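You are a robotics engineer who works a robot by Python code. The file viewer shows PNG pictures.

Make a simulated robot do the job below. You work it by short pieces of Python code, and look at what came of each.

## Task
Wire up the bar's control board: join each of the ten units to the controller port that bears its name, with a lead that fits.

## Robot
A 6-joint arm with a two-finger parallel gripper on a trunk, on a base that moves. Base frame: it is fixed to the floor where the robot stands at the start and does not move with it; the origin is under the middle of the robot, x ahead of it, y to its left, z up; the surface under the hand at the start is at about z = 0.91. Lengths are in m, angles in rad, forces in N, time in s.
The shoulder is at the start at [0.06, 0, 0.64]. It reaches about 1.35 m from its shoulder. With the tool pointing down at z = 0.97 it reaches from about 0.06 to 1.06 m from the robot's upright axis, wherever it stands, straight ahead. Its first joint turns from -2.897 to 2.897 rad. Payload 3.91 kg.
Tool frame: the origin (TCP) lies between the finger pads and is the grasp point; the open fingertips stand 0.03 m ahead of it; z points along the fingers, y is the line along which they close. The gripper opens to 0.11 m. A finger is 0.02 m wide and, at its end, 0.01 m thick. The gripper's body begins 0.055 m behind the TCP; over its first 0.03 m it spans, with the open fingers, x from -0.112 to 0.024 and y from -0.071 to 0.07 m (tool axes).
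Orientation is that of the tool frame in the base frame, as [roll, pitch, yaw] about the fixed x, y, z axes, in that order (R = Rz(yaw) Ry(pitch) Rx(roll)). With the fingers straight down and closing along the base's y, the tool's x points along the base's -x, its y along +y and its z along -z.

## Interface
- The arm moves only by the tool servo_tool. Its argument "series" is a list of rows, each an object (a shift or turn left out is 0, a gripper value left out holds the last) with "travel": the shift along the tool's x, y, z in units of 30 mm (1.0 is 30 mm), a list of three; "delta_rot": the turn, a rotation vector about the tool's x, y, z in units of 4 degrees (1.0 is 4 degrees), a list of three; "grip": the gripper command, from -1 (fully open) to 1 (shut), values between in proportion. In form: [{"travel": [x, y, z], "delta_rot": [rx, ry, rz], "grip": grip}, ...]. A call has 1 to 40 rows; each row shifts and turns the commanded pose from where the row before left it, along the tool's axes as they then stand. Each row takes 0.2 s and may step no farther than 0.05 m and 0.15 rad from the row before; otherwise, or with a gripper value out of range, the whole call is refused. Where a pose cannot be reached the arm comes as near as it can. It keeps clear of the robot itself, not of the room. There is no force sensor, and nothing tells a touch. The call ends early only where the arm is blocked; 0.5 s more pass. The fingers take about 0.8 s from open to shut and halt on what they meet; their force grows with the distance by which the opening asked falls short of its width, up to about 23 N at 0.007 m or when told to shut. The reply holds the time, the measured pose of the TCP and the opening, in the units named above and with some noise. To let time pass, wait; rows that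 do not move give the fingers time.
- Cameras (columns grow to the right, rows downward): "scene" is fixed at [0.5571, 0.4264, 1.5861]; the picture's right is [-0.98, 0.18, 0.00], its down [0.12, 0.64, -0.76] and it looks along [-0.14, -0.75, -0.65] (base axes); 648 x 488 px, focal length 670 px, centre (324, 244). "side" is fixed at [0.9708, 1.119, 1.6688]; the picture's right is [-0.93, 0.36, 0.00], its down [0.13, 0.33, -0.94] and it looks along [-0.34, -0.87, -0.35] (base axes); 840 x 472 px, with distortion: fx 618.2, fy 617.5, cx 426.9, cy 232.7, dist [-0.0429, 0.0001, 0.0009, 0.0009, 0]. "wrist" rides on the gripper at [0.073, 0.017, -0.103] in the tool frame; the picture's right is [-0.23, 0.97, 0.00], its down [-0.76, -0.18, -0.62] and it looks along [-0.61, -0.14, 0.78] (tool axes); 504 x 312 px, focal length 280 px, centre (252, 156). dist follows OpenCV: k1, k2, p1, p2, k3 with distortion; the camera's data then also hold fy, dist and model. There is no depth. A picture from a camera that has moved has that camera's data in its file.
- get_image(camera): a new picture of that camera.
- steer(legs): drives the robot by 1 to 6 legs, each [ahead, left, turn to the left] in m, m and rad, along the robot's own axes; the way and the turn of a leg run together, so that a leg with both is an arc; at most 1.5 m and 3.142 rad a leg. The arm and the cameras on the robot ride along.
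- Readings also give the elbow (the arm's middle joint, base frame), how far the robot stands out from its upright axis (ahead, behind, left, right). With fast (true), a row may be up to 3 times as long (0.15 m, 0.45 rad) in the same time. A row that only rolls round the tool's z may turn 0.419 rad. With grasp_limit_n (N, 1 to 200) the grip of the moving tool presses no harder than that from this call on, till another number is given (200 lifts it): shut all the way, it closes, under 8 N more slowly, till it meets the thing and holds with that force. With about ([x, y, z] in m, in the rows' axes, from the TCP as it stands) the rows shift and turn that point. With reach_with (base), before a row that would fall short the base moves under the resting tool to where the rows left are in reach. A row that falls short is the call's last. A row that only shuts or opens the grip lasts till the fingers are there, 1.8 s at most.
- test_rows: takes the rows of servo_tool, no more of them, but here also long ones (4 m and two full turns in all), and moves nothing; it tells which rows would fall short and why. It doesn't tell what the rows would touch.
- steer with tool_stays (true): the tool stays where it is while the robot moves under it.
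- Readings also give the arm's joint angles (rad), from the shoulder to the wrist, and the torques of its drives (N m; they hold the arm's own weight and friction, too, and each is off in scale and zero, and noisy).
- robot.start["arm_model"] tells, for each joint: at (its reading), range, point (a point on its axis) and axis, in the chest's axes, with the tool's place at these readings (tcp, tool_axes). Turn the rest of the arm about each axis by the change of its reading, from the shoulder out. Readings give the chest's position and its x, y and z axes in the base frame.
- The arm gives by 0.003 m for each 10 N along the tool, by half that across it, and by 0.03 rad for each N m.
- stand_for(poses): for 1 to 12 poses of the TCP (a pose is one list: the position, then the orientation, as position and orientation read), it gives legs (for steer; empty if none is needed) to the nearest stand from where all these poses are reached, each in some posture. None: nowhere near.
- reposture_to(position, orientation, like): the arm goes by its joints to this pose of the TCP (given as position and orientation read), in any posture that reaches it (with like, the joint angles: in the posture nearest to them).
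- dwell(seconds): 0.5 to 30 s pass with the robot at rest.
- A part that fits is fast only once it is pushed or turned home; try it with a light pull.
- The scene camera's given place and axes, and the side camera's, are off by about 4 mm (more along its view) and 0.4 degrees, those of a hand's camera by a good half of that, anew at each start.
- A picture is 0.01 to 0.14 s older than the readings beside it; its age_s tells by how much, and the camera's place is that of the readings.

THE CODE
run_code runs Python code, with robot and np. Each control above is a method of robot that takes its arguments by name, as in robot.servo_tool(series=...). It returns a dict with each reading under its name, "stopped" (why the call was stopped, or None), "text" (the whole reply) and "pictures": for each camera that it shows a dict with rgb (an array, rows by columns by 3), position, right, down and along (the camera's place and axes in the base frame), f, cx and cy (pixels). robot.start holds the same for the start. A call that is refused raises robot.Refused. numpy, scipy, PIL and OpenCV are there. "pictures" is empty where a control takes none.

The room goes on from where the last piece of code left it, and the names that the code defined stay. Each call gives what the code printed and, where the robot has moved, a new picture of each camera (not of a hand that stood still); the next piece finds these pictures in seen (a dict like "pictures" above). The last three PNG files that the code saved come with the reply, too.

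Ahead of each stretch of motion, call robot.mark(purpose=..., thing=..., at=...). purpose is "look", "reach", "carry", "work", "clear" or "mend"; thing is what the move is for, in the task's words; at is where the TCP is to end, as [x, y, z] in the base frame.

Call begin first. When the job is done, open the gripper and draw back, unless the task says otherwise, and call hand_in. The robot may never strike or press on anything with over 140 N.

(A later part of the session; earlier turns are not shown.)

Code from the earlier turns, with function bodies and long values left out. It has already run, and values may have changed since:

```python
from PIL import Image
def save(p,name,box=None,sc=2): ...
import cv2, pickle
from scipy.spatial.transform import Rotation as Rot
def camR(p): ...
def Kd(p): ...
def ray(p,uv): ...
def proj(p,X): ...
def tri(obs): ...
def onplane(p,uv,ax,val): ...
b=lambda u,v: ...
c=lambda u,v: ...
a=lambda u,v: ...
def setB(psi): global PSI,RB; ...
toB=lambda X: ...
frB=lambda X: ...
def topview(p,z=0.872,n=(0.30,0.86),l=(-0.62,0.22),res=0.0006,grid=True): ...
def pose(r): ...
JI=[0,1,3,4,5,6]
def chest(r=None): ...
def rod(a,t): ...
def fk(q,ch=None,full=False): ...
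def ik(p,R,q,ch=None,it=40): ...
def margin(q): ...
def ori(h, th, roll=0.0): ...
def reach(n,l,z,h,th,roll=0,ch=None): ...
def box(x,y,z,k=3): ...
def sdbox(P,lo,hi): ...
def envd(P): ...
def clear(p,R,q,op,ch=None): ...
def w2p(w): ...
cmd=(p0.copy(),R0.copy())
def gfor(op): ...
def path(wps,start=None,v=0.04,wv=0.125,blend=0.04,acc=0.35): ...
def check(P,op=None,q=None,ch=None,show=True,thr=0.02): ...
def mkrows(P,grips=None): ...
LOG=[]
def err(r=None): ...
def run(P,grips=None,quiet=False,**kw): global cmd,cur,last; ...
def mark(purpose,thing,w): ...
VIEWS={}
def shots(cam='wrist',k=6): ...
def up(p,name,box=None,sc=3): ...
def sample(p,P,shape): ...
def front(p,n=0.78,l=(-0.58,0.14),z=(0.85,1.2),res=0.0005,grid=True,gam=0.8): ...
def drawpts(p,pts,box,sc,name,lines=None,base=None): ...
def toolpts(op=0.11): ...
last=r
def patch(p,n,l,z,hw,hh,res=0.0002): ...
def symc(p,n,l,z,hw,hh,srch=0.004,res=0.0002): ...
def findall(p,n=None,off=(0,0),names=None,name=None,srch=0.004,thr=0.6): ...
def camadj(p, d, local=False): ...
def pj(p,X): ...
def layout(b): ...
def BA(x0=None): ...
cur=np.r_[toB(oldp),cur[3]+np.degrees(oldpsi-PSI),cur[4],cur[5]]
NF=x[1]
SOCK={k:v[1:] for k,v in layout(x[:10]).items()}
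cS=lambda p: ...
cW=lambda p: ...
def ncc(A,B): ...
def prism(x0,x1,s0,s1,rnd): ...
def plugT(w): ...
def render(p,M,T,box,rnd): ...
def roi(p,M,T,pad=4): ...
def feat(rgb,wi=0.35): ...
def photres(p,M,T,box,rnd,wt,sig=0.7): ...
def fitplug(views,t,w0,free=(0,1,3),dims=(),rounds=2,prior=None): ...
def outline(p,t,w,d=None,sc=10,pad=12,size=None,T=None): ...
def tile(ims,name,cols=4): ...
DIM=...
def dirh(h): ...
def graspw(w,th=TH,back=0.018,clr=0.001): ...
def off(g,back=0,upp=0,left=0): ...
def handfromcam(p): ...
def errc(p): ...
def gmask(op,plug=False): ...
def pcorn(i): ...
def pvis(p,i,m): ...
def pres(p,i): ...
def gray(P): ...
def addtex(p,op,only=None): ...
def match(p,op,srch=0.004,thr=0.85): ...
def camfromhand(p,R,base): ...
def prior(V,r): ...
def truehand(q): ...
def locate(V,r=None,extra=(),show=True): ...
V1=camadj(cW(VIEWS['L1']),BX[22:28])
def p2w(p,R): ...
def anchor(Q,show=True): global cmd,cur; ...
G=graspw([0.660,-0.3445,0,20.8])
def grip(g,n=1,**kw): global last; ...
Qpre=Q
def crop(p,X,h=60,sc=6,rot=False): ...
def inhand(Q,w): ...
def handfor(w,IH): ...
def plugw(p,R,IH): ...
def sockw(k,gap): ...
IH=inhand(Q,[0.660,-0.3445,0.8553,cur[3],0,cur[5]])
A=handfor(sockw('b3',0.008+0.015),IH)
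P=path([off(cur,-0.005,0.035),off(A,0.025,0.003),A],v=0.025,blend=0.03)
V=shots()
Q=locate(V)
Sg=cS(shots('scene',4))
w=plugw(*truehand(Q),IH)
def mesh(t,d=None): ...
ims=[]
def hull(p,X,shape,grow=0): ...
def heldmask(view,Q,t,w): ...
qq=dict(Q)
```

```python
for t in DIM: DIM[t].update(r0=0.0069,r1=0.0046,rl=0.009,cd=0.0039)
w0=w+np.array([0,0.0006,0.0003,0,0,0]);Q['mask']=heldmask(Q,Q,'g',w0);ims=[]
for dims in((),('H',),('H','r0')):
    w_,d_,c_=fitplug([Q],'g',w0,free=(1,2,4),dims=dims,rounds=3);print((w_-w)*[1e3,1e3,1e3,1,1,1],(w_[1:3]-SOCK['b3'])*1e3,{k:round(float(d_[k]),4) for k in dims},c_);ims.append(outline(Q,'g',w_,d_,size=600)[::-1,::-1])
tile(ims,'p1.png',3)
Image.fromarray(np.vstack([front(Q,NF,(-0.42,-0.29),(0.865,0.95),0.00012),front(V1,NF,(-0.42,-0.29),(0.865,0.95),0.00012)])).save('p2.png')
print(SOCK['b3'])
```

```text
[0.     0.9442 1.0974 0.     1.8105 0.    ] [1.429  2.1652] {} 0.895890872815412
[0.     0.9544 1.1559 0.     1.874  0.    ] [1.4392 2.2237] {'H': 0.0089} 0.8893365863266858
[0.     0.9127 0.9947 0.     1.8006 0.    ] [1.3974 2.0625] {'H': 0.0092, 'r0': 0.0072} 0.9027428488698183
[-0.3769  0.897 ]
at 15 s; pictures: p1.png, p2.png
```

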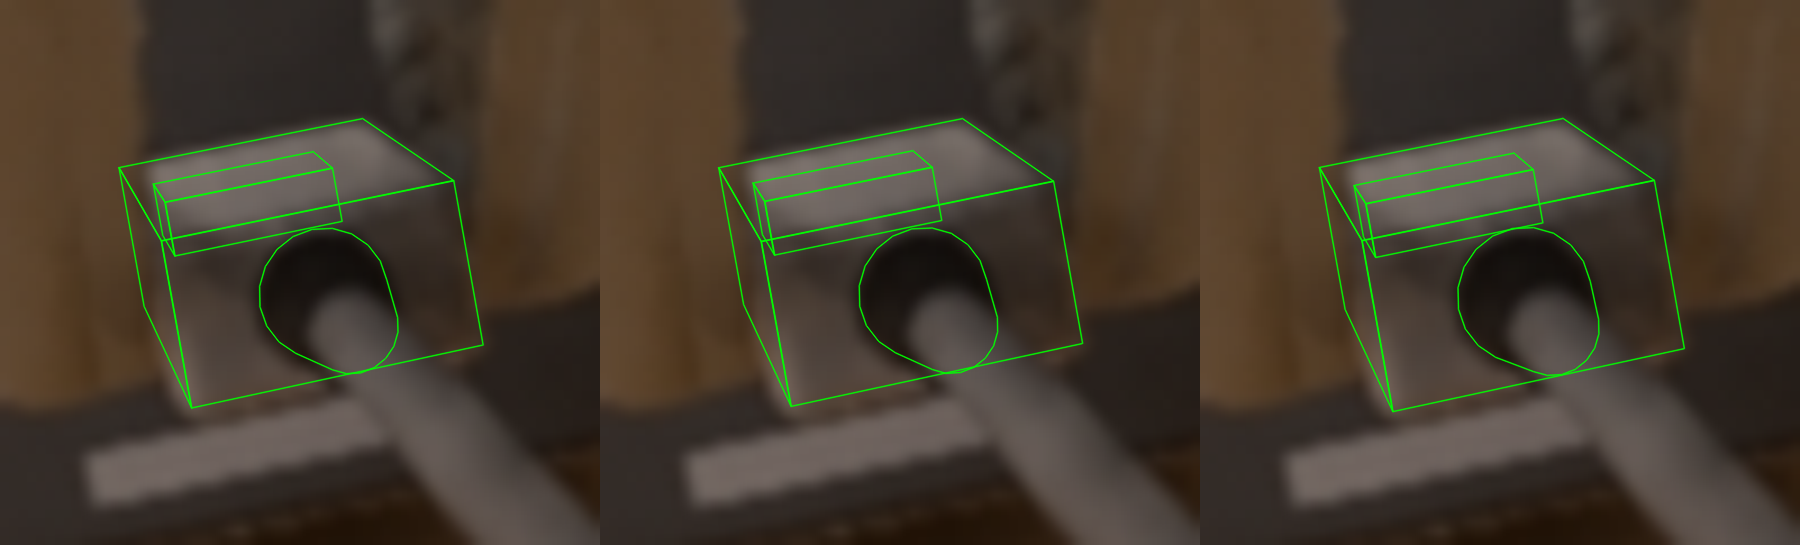

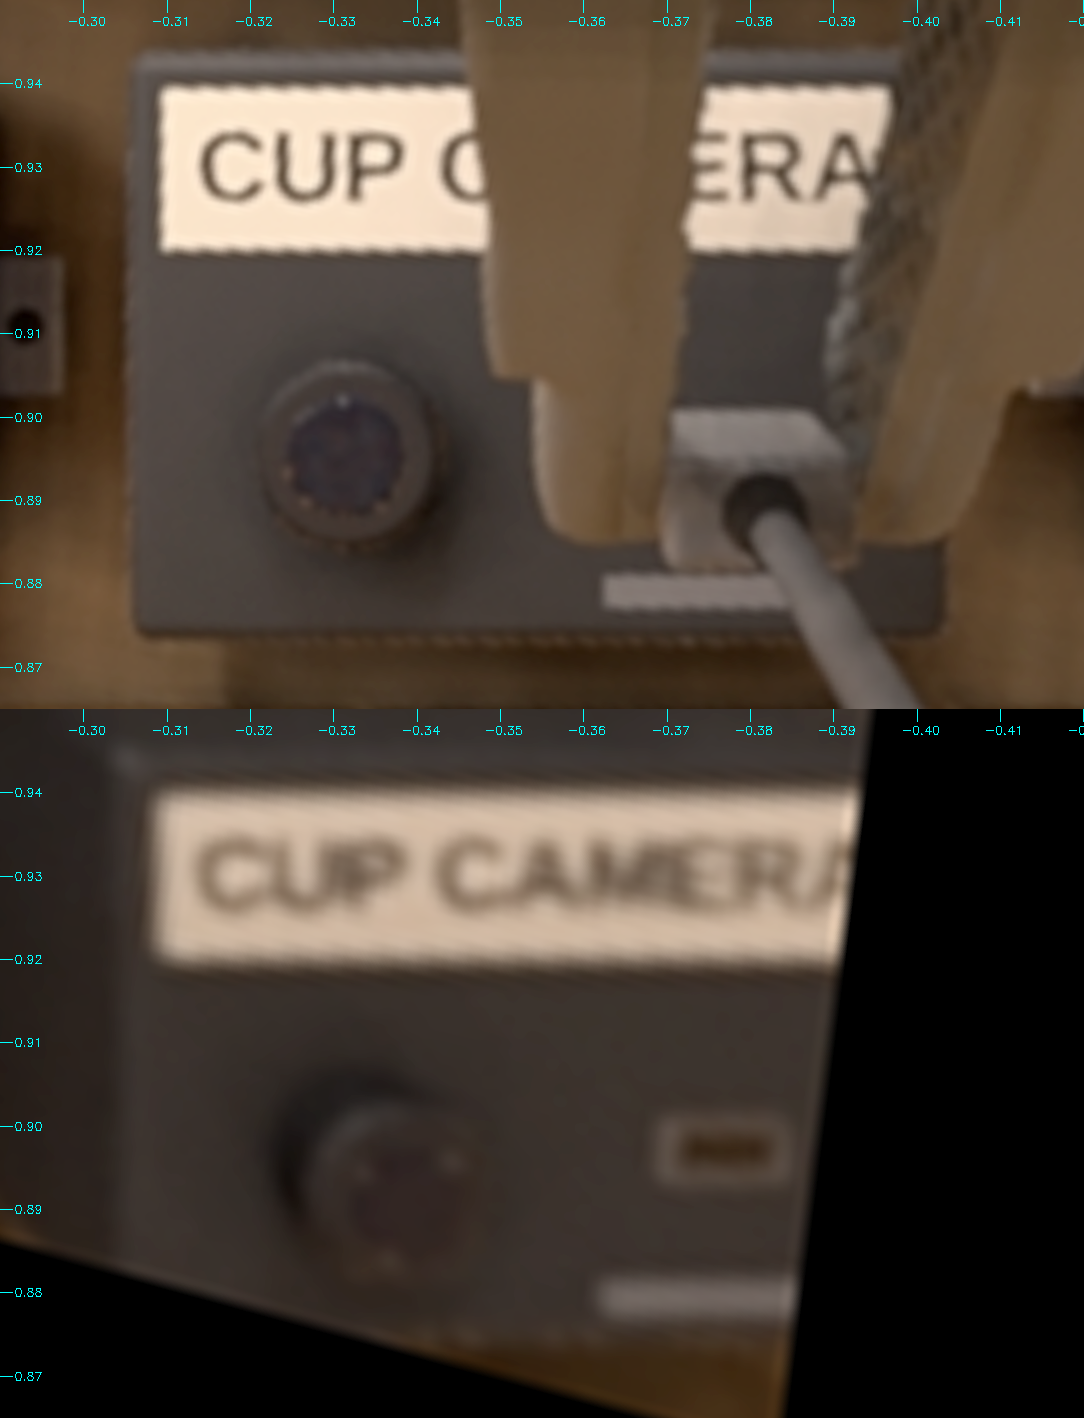

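```python
w_,d_,c_=fitplug([Q],'g',w0,free=(1,2,4),rounds=3)
IH=inhand(Q,w_);anchor(Q);print(IH[0])
def held(t,k,name='p1.png',fit=True,scene=True,free=(1,2,4)):
    global Q,IH,V,Sg
    V=shots();Q=locate(V);w=plugw(*truehand(Q),IH);w_=w;c_=0
    if fit:
        Q['mask']=heldmask(Q,Q,t,w);w_,_,c_=fitplug([Q],t,w,free=free,rounds=2)
    tip=w_[:3]+toB(plugT(w_)[1][:,0])*DIM[t]['tl']
    print('in-hand change mm/deg',((w_-w)*[1e3,1e3,1e3,1,1,1]).round(2),'cost %.2f'%c_)
    print('gap of body %.1f mm; tip off socket l,z'%((NF-w_[0])*1e3),((tip[1:]-SOCK[k])*1e3).round(2),'yaw,pitch,roll',w_[3:].round(2),'| hand-cmd',(toB(truehand(Q)[0]-cmd[0])*1e3).round(1))
    ims=[outline(Q,t,w_,size=560,pad=20)[::-1,::-1]]
    if scene: Sg=cS(shots('scene',4));ims+=[outline(Sg,t,w_,size=560),crop(Sg,frB(w_[:3]),28,10)]
    tile(ims,name,3);return w_
A=handfor(sockw('b3',0.008+0.003),IH)
r=run(path([A],v=0.008))
w_=held('g','b3')
```

```text
anchor: off by [-0.6  0.3  1. ] [0.16 0.07 0.09]
[-0.0061  0.0003  0.0412]
t 16.3 cur [ 0.7409 -0.3772  0.9181 -0.0029 51.1367 -0.    ] err mm [ 0.8 -1.5 -0.1] deg [ 0.09  0.26 -0.15] op 0.0157
locate: 13 feats, med 0.15 px, shift from readings [-0.8  0.4 -0.9] [ 0.01 -0.1   0.02]
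in-hand change mm/deg [ 0.    0.02 -0.2   0.   -0.79  0.  ] cost 1.56
gap of body 11.0 mm; tip off socket l,z [-0.87 -1.15] yaw,pitch,roll [-0.15 -0.97  0.15] | hand-cmd [ 0.  -0.8 -0.7]
at 16 s; pictures: scene, wrist, side, p1.png
```

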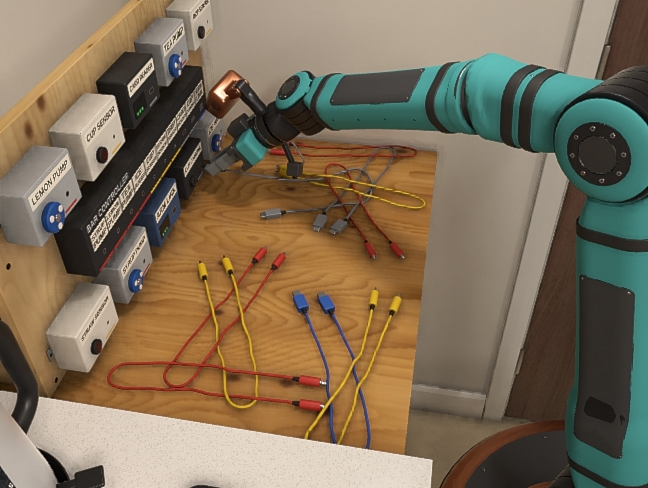

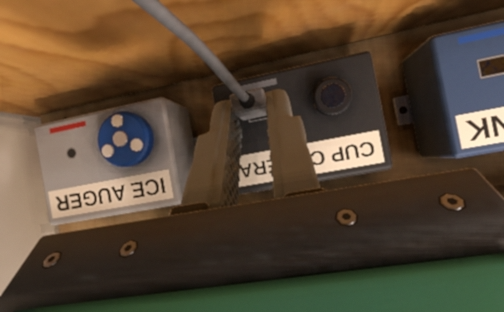

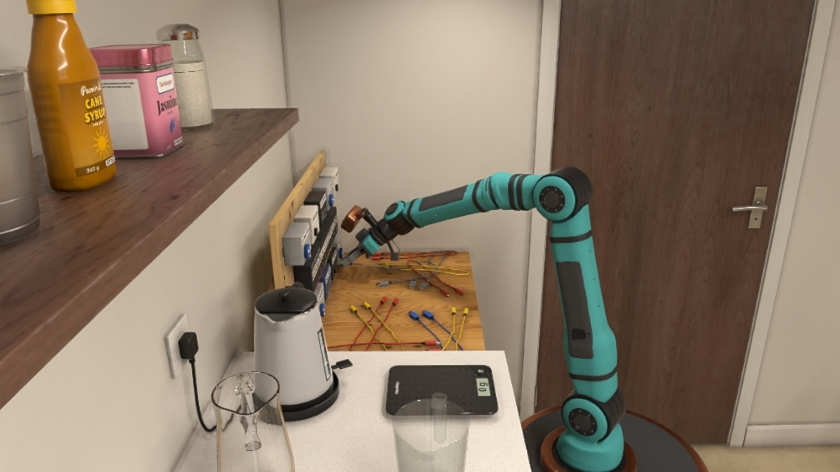

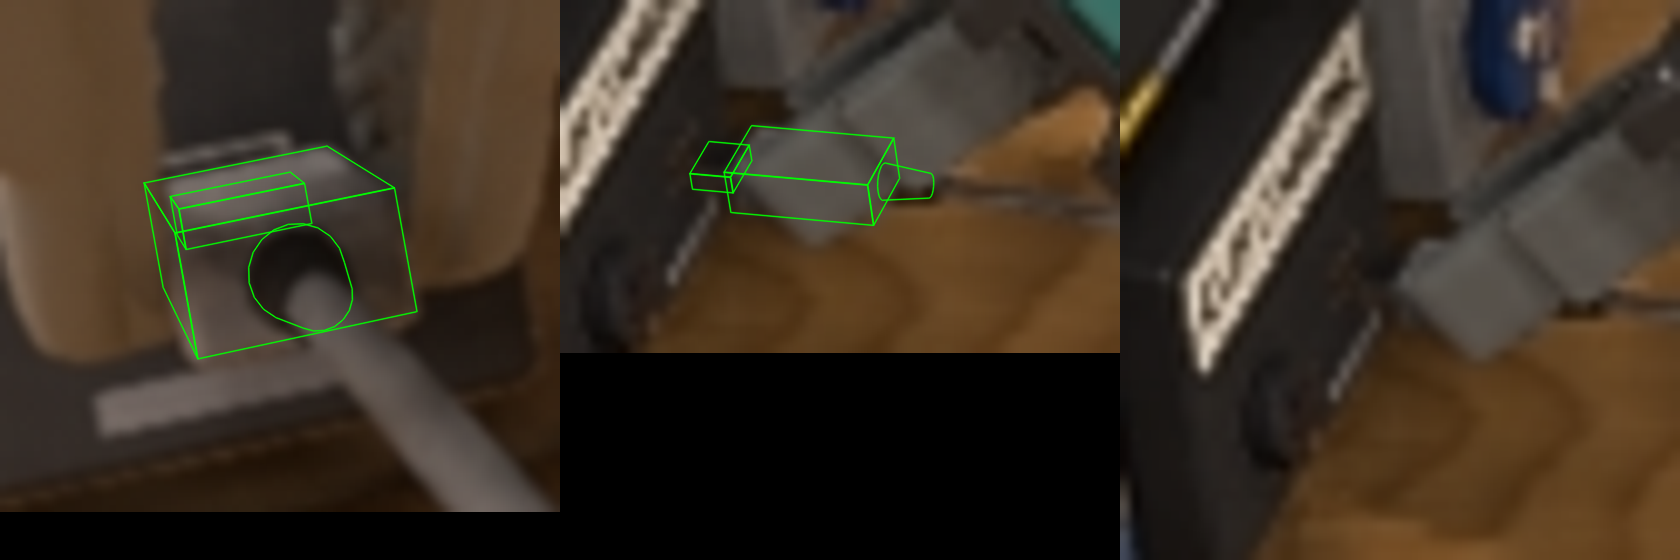

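```python
anchor(Q)
mark('work','grey lead into the CUP CAMERA unit',handfor(sockw('b3',0),IH))
A=handfor(sockw('b3',0.008+0.0003),IH)
r=run(path([A],v=0.004));print(r['joint torques'])
w_=held('g','b3',fit=False)
```

```text
anchor: off by [ 0.  -0.8 -0.7] [-0.15 -0.17  0.15]
t 17.3 cur [ 0.7436 -0.3772  0.9181 -0.0029 51.1367 -0.    ] err mm [-0.2 -0.7  0.8] deg [ 0.17  0.14 -0.06] op 0.0157
[2.44, -35.05, 1.48, -24.09, 0.78, -0.28, -0.2]
locate: 14 feats, med 0.16 px, shift from readings [-0.2  0.9 -0.5] [ 0.   -0.06 -0.  ]
in-hand change mm/deg [0. 0. 0. 0. 0. 0.] cost 0.00
gap of body 8.5 mm; tip off socket l,z [0.14 0.64] yaw,pitch,roll [-0.14 -0.13  0.14] | hand-cmd [-0.1  0.2  0.7]
at 17 s; pictures: scene, wrist, side, p1.png
```

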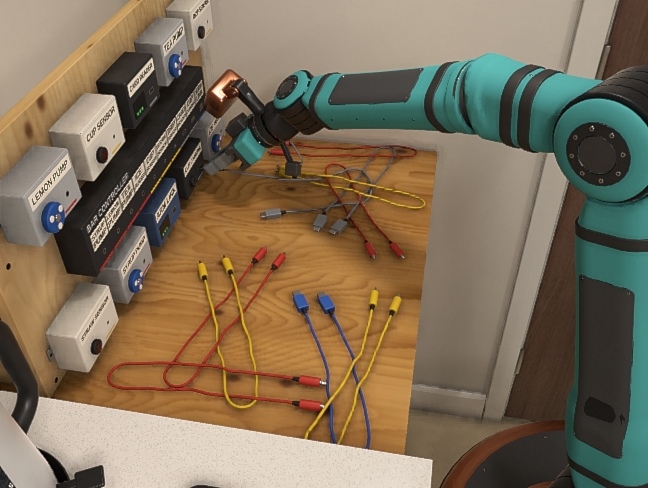

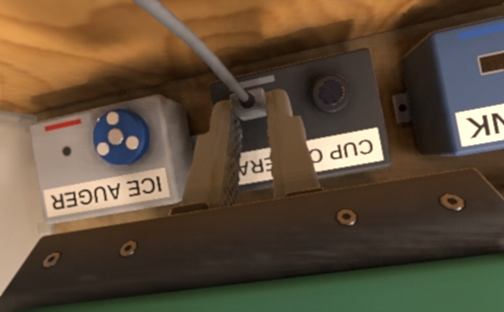

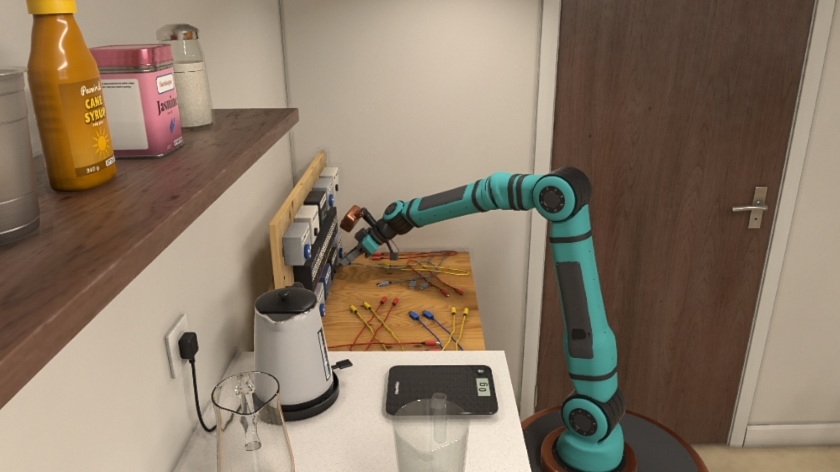

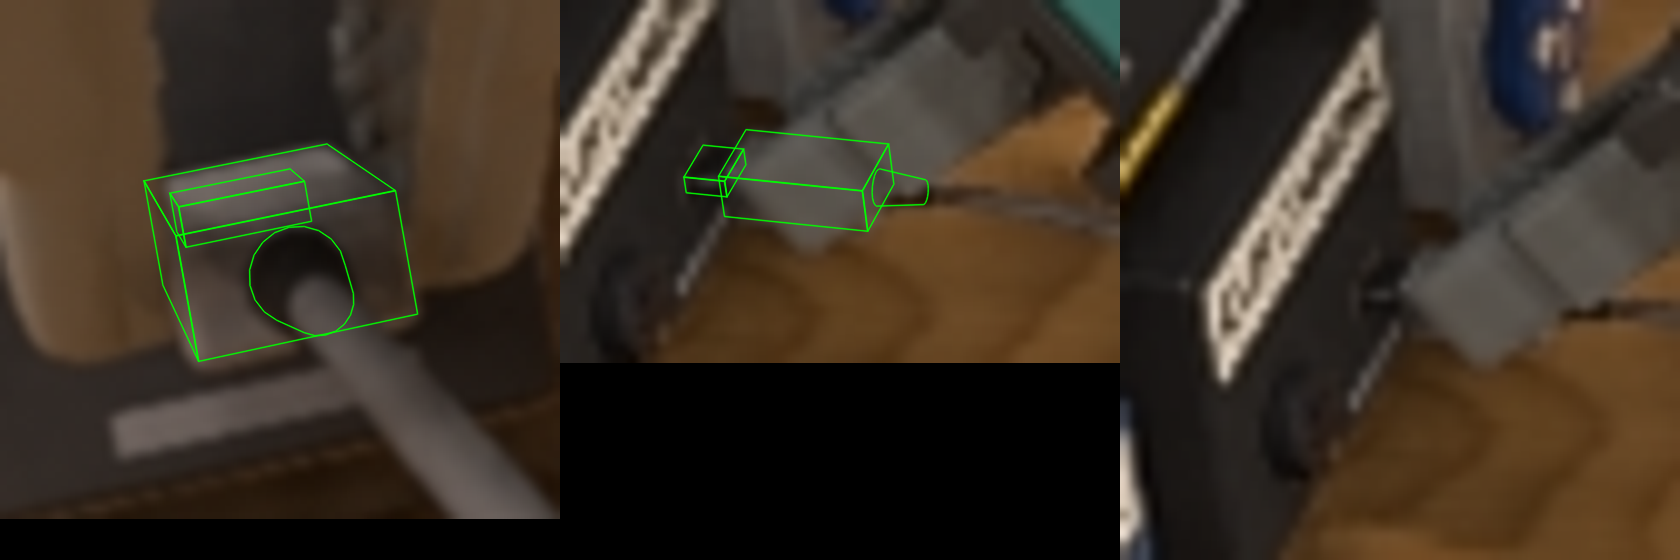

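```python
A=handfor(sockw('b3',0.004)-np.array([0,0,0.0003,0,0,0]),IH)
r=run(path([A],v=0.003));print(r['joint torques'])
w_=held('g','b3',fit=True)
```

```text
t 18.1 cur [ 0.7479 -0.3772  0.9178 -0.0029 51.1367 -0.    ] err mm [-2.2  0.5  1.3] deg [ 0.06  0.2  -0.25] op 0.0157
[1.32, -33.47, 1.33, -24.44, 0.91, -0.55, -0.19]
locate: 14 feats, med 0.20 px, shift from readings [ 0.2 -0.1 -0.6] [ 0.03 -0.02  0.06]
in-hand change mm/deg [ 0.    0.04  0.04  0.   -0.01  0.  ] cost 1.43
gap of body 5.9 mm; tip off socket l,z [-0.14  0.73] yaw,pitch,roll [-0.14 -0.16  0.16] | hand-cmd [-1.8 -0.1  1.1]
at 18 s; pictures: scene, wrist, side, p1.png
```

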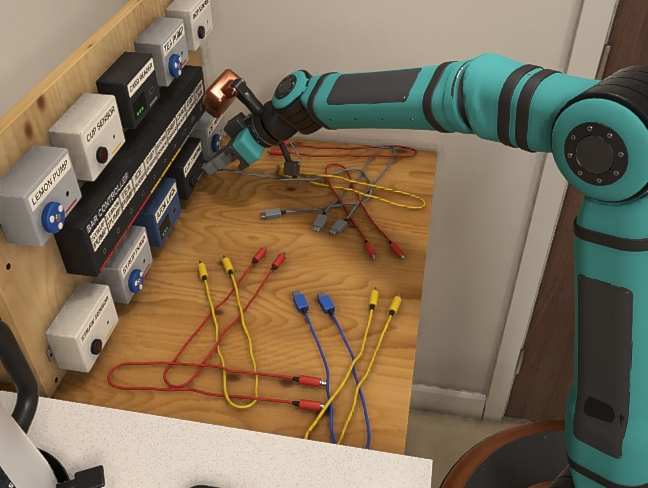

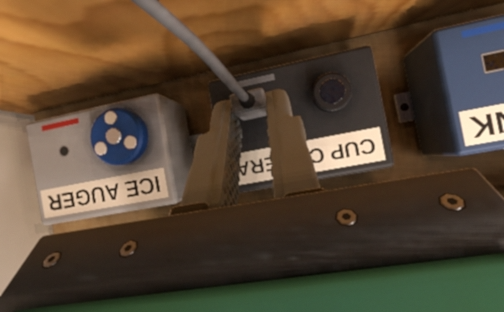

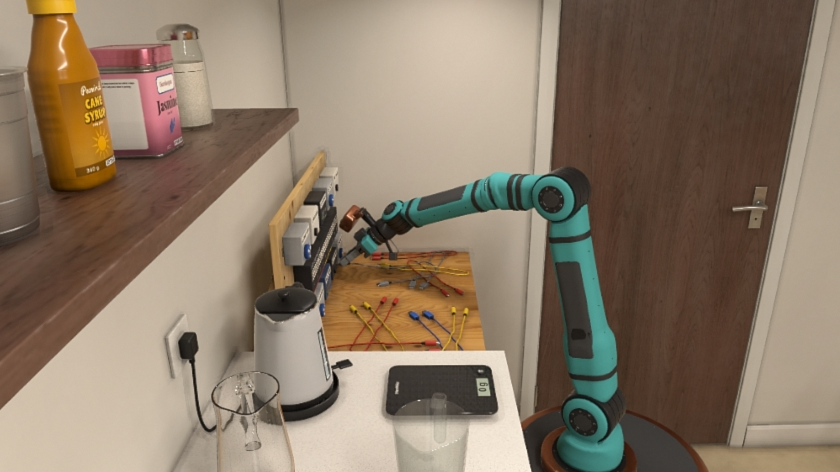

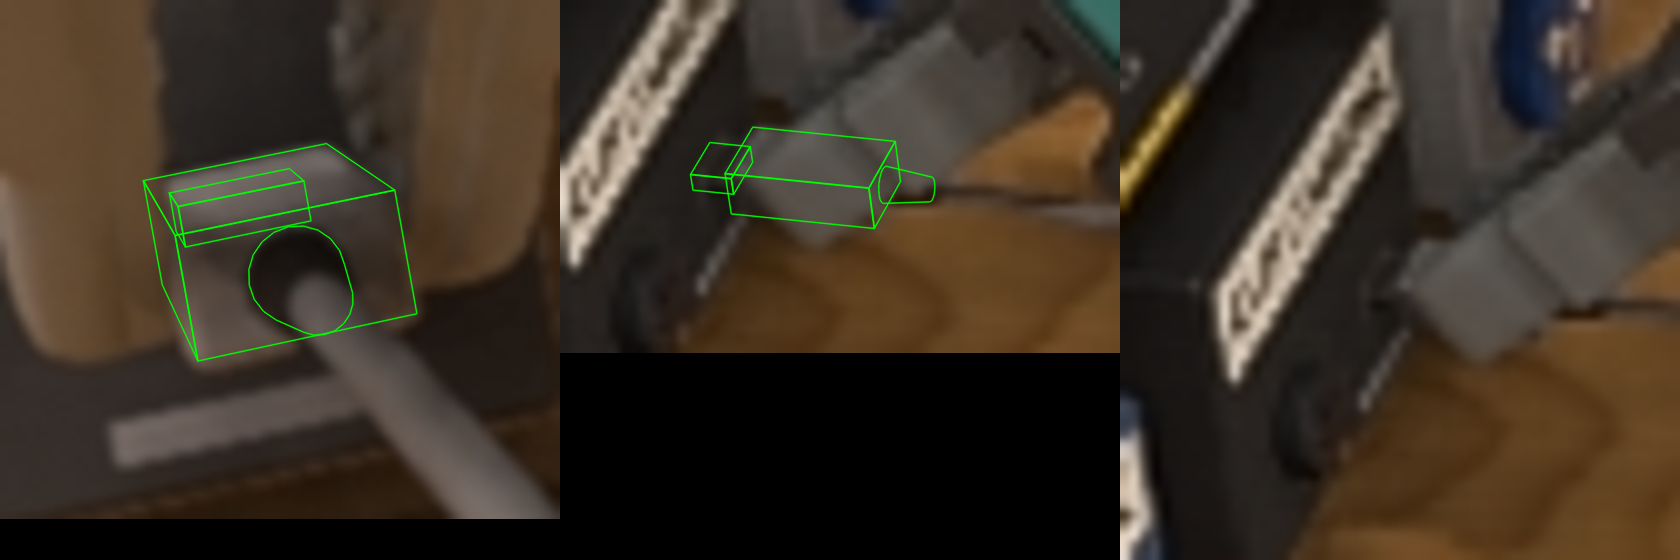

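```python
def force(r1,r0):
    p,R,pts,axs=fk(np.array(r1['joint angles']),None,True);pt=p+R@IH[0];J=np.cross(axs,pt-pts)
    dt=(np.array(r1['joint torques'])-np.array(r0['joint torques']))[JI];w=np.array([1,1,1,2,2,2.])
    return toB(np.linalg.lstsq(J*w[:,None],dt*w,rcond=None)[0]).round(1)
R_free=LOG[-2][1];print(force(LOG[-1][1],R_free))
A=handfor(sockw('b3',0.000)-np.array([0,0,0.0003,0,0,0]),IH)
r=run(path([A],v=0.003));print(r['joint torques'],force(r,R_free))
w_=held('g','b3',fit=True)
```

```text
[ 3.6 -0.5 -0.9]
t 19.2 cur [ 0.7519 -0.3772  0.9178 -0.0029 51.1367 -0.    ] err mm [-3.1  0.   1.8] deg [0.06 0.2  0.27] op 0.0157
[0.27, -32.66, 1.61, -27.22, 1.4, -1.49, -0.07] [10.2 -2.8  0.1]
locate: 14 feats, med 0.23 px, shift from readings [ 0.1  0.2 -0.8] [ 0.03 -0.07 -0.02]
in-hand change mm/deg [0.   0.05 0.06 0.   0.1  0.  ] cost 1.44
gap of body 3.5 mm; tip off socket l,z [-0.    0.75] yaw,pitch,roll [ 0.27 -0.09  0.08] | hand-cmd [-3.4 -0.3  1.1]
at 19 s; pictures: scene, wrist, side, p1.png
```

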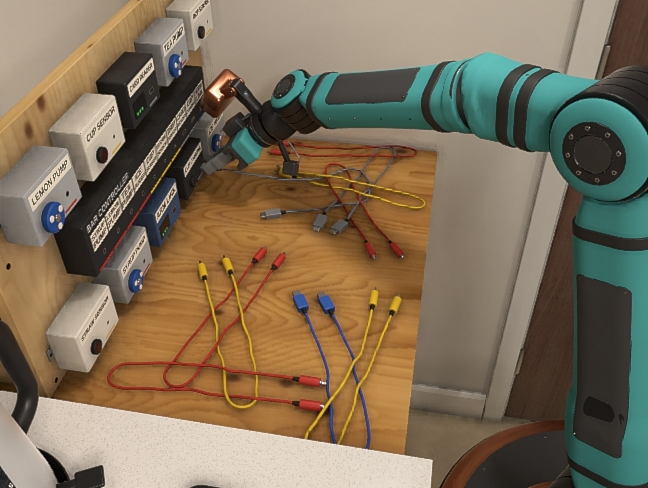

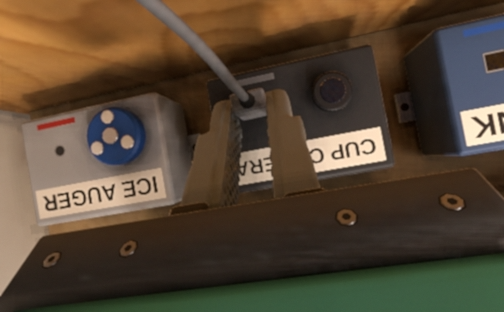

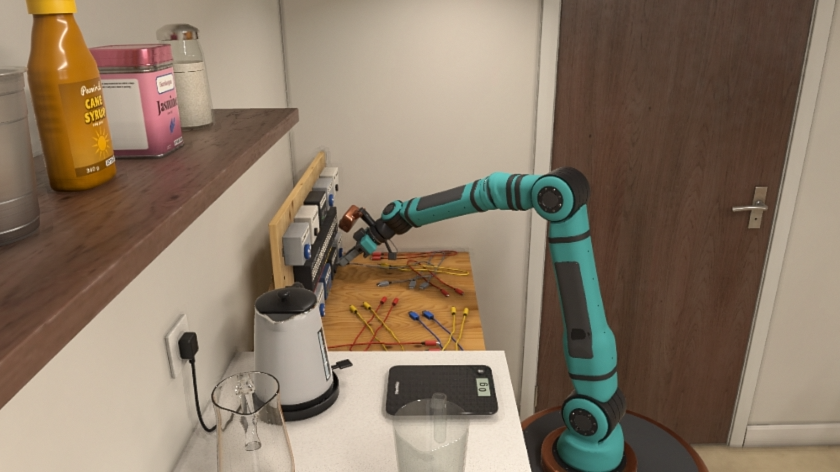

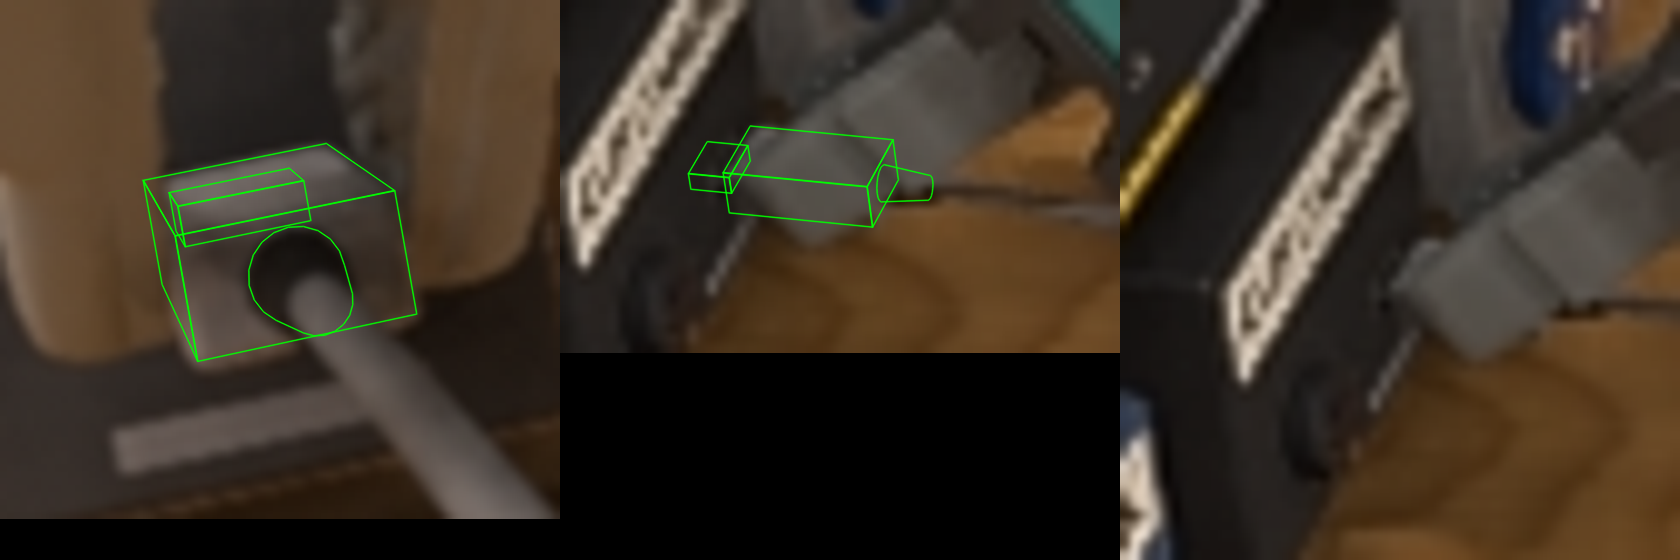

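```python
A=handfor(sockw('b3',-0.0055)-np.array([0,0,0.0000,0,0,0]),IH)
r=run(path([A],v=0.003));print(r['joint torques'],force(r,R_free))
w_=held('g','b3',fit=True)
```

```text
t 20.3 cur [ 0.7574 -0.3772  0.9181 -0.0029 51.1367 -0.    ] err mm [-4.6  0.2  1.9] deg [0.02 0.49 0.11] op 0.0157
[-1.09, -33.9, 0.96, -29.09, 2.16, -1.65, -0.22] [13.  -2.3  2.2]
locate: 14 feats, med 0.25 px, shift from readings [-0.1  0.9 -1.5] [-0.06 -0.16 -0.04]
in-hand change mm/deg [ 0.    0.01  0.02  0.   -0.02  0.  ] cost 1.29
gap of body -1.0 mm; tip off socket l,z [0.14 0.62] yaw,pitch,roll [-0.   -0.34 -0.03] | hand-cmd [-4.3  0.1  0.9]
at 20 s; pictures: scene, wrist, side, p1.png
```

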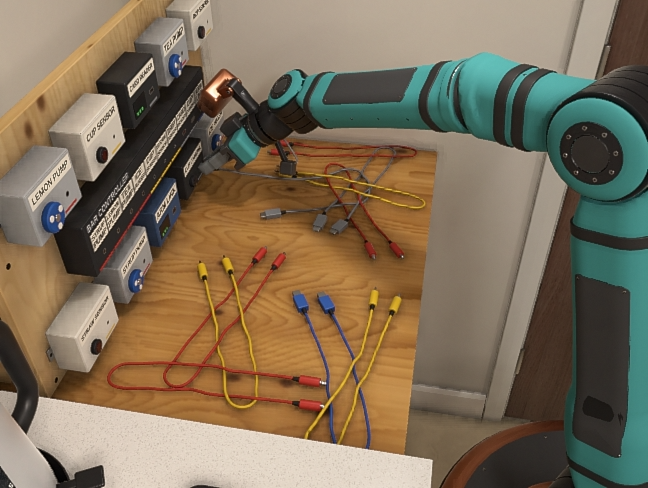

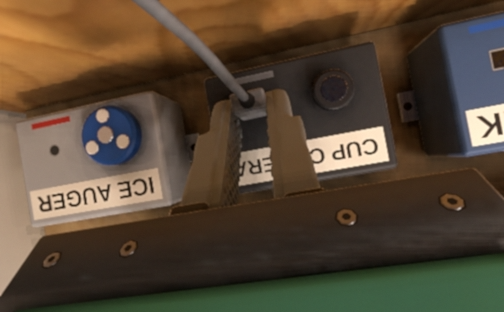

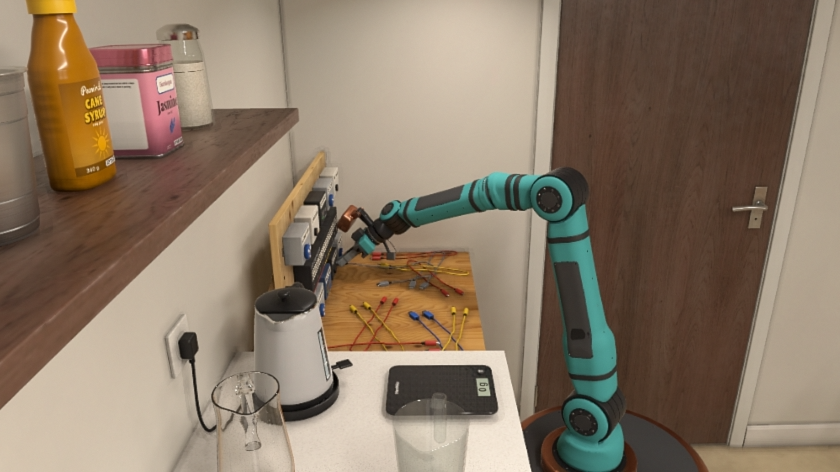

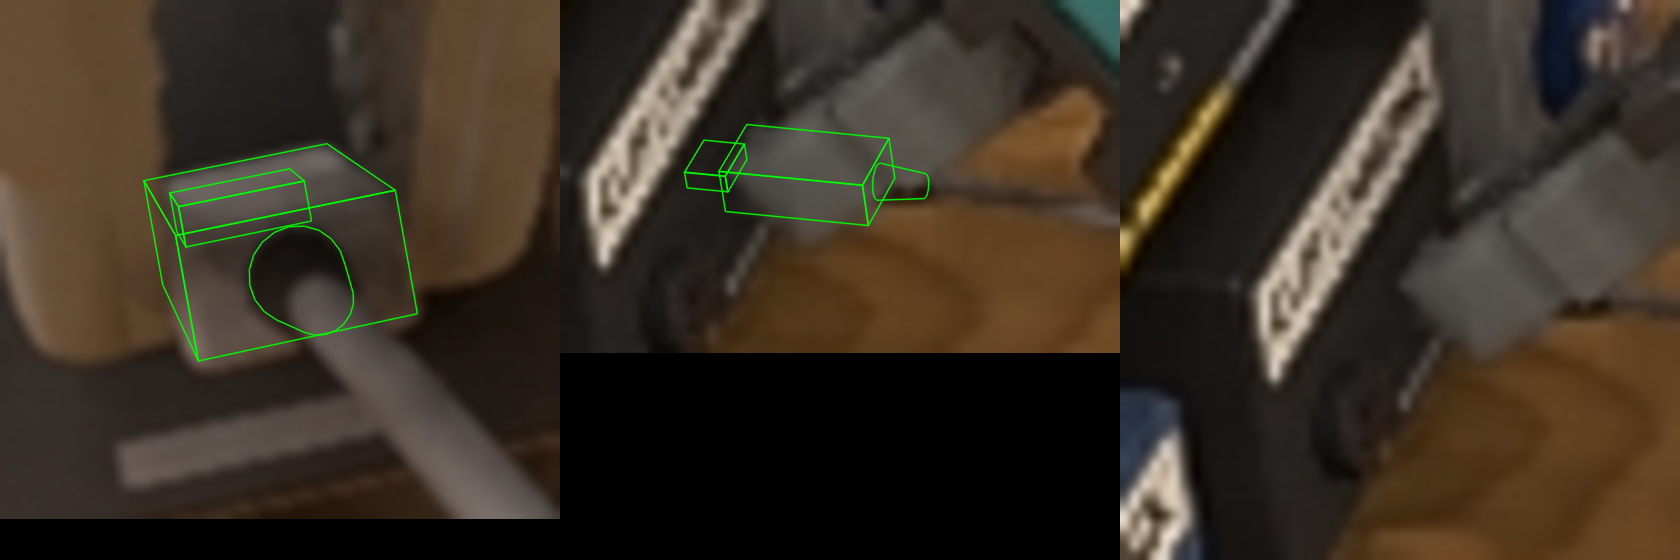

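```python
A=handfor(sockw('b3',-0.008),IH)
r=run(path([A],v=0.003));print(r['joint torques'],force(r,R_free))
w_=held('g','b3',fit=True)
```

```text
t 21.1 cur [ 0.7599 -0.3772  0.9181 -0.0029 51.1367 -0.    ] err mm [-7.   0.1  2.1] deg [0.13 0.72 0.24] op 0.0157
[-3.78, -31.9, 1.12, -31.74, 2.54, -2.14, -0.13] [21.3 -3.1  2.2]
locate: 14 feats, med 0.27 px, shift from readings [ 0.   0.4 -1. ] [-0.04 -0.18 -0.  ]
in-hand change mm/deg [0.   0.01 0.07 0.   0.19 0.  ] cost 1.56
gap of body -1.1 mm; tip off socket l,z [0.12 0.68] yaw,pitch,roll [ 0.04 -0.47  0.04] | hand-cmd [-6.6  0.1  1.1]
at 21 s; pictures: scene, wrist, side, p1.png
```

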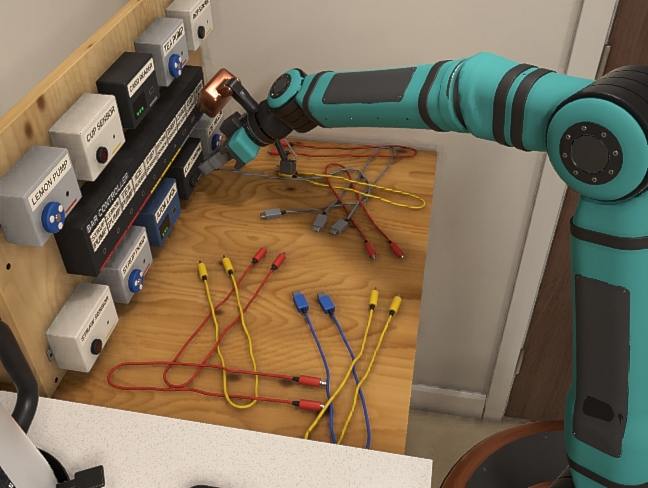

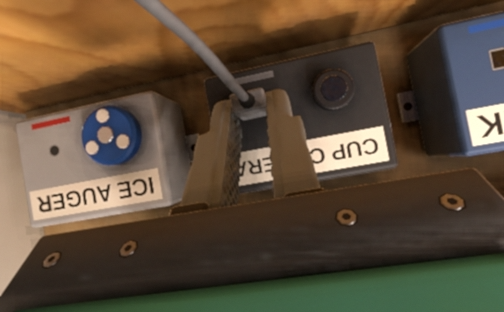

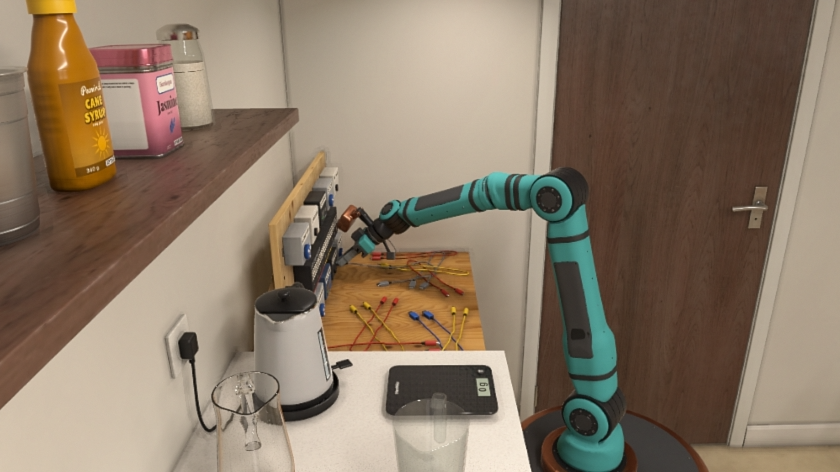

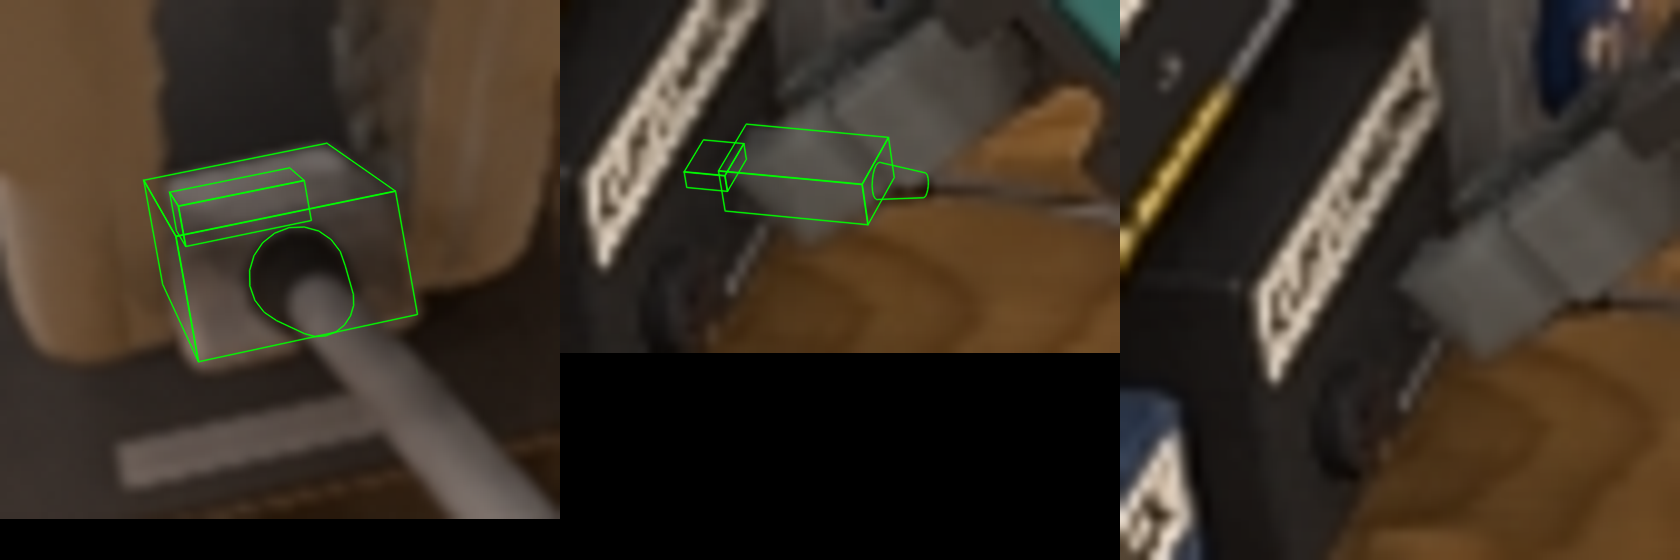

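```python
A=handfor(sockw('b3',0.0004)+np.array([0,0,0.0004,0,0,0]),IH)
r=run(path([A],v=0.005));print(r['joint torques'],force(r,R_free))
w_=held('g','b3',fit=True)
Image.fromarray(topview(Sg,0.855)).save('p2.png')
```

```text
t 22.1 cur [ 0.7515 -0.3772  0.9185 -0.0029 51.1367 -0.    ] err mm [1.1 0.4 1.2] deg [-0.13 -0.03 -0.02] op 0.0157
[1.05, -35.59, 0.95, -24.27, 0.39, 0.07, 0.09] [-0.1  1.7  0.3]
locate: 14 feats, med 0.25 px, shift from readings [ 0.2  0.2 -1.3] [-0.04 -0.13 -0.02]
in-hand change mm/deg [ 0.    0.04  0.01  0.   -0.01  0.  ] cost 1.30
gap of body -1.1 mm; tip off socket l,z [0.14 0.66] yaw,pitch,roll [-0.11  0.11 -0.1 ] | hand-cmd [1.5 0.2 0.2]
at 22 s; pictures: scene, wrist, side, p1.png, p2.png
```

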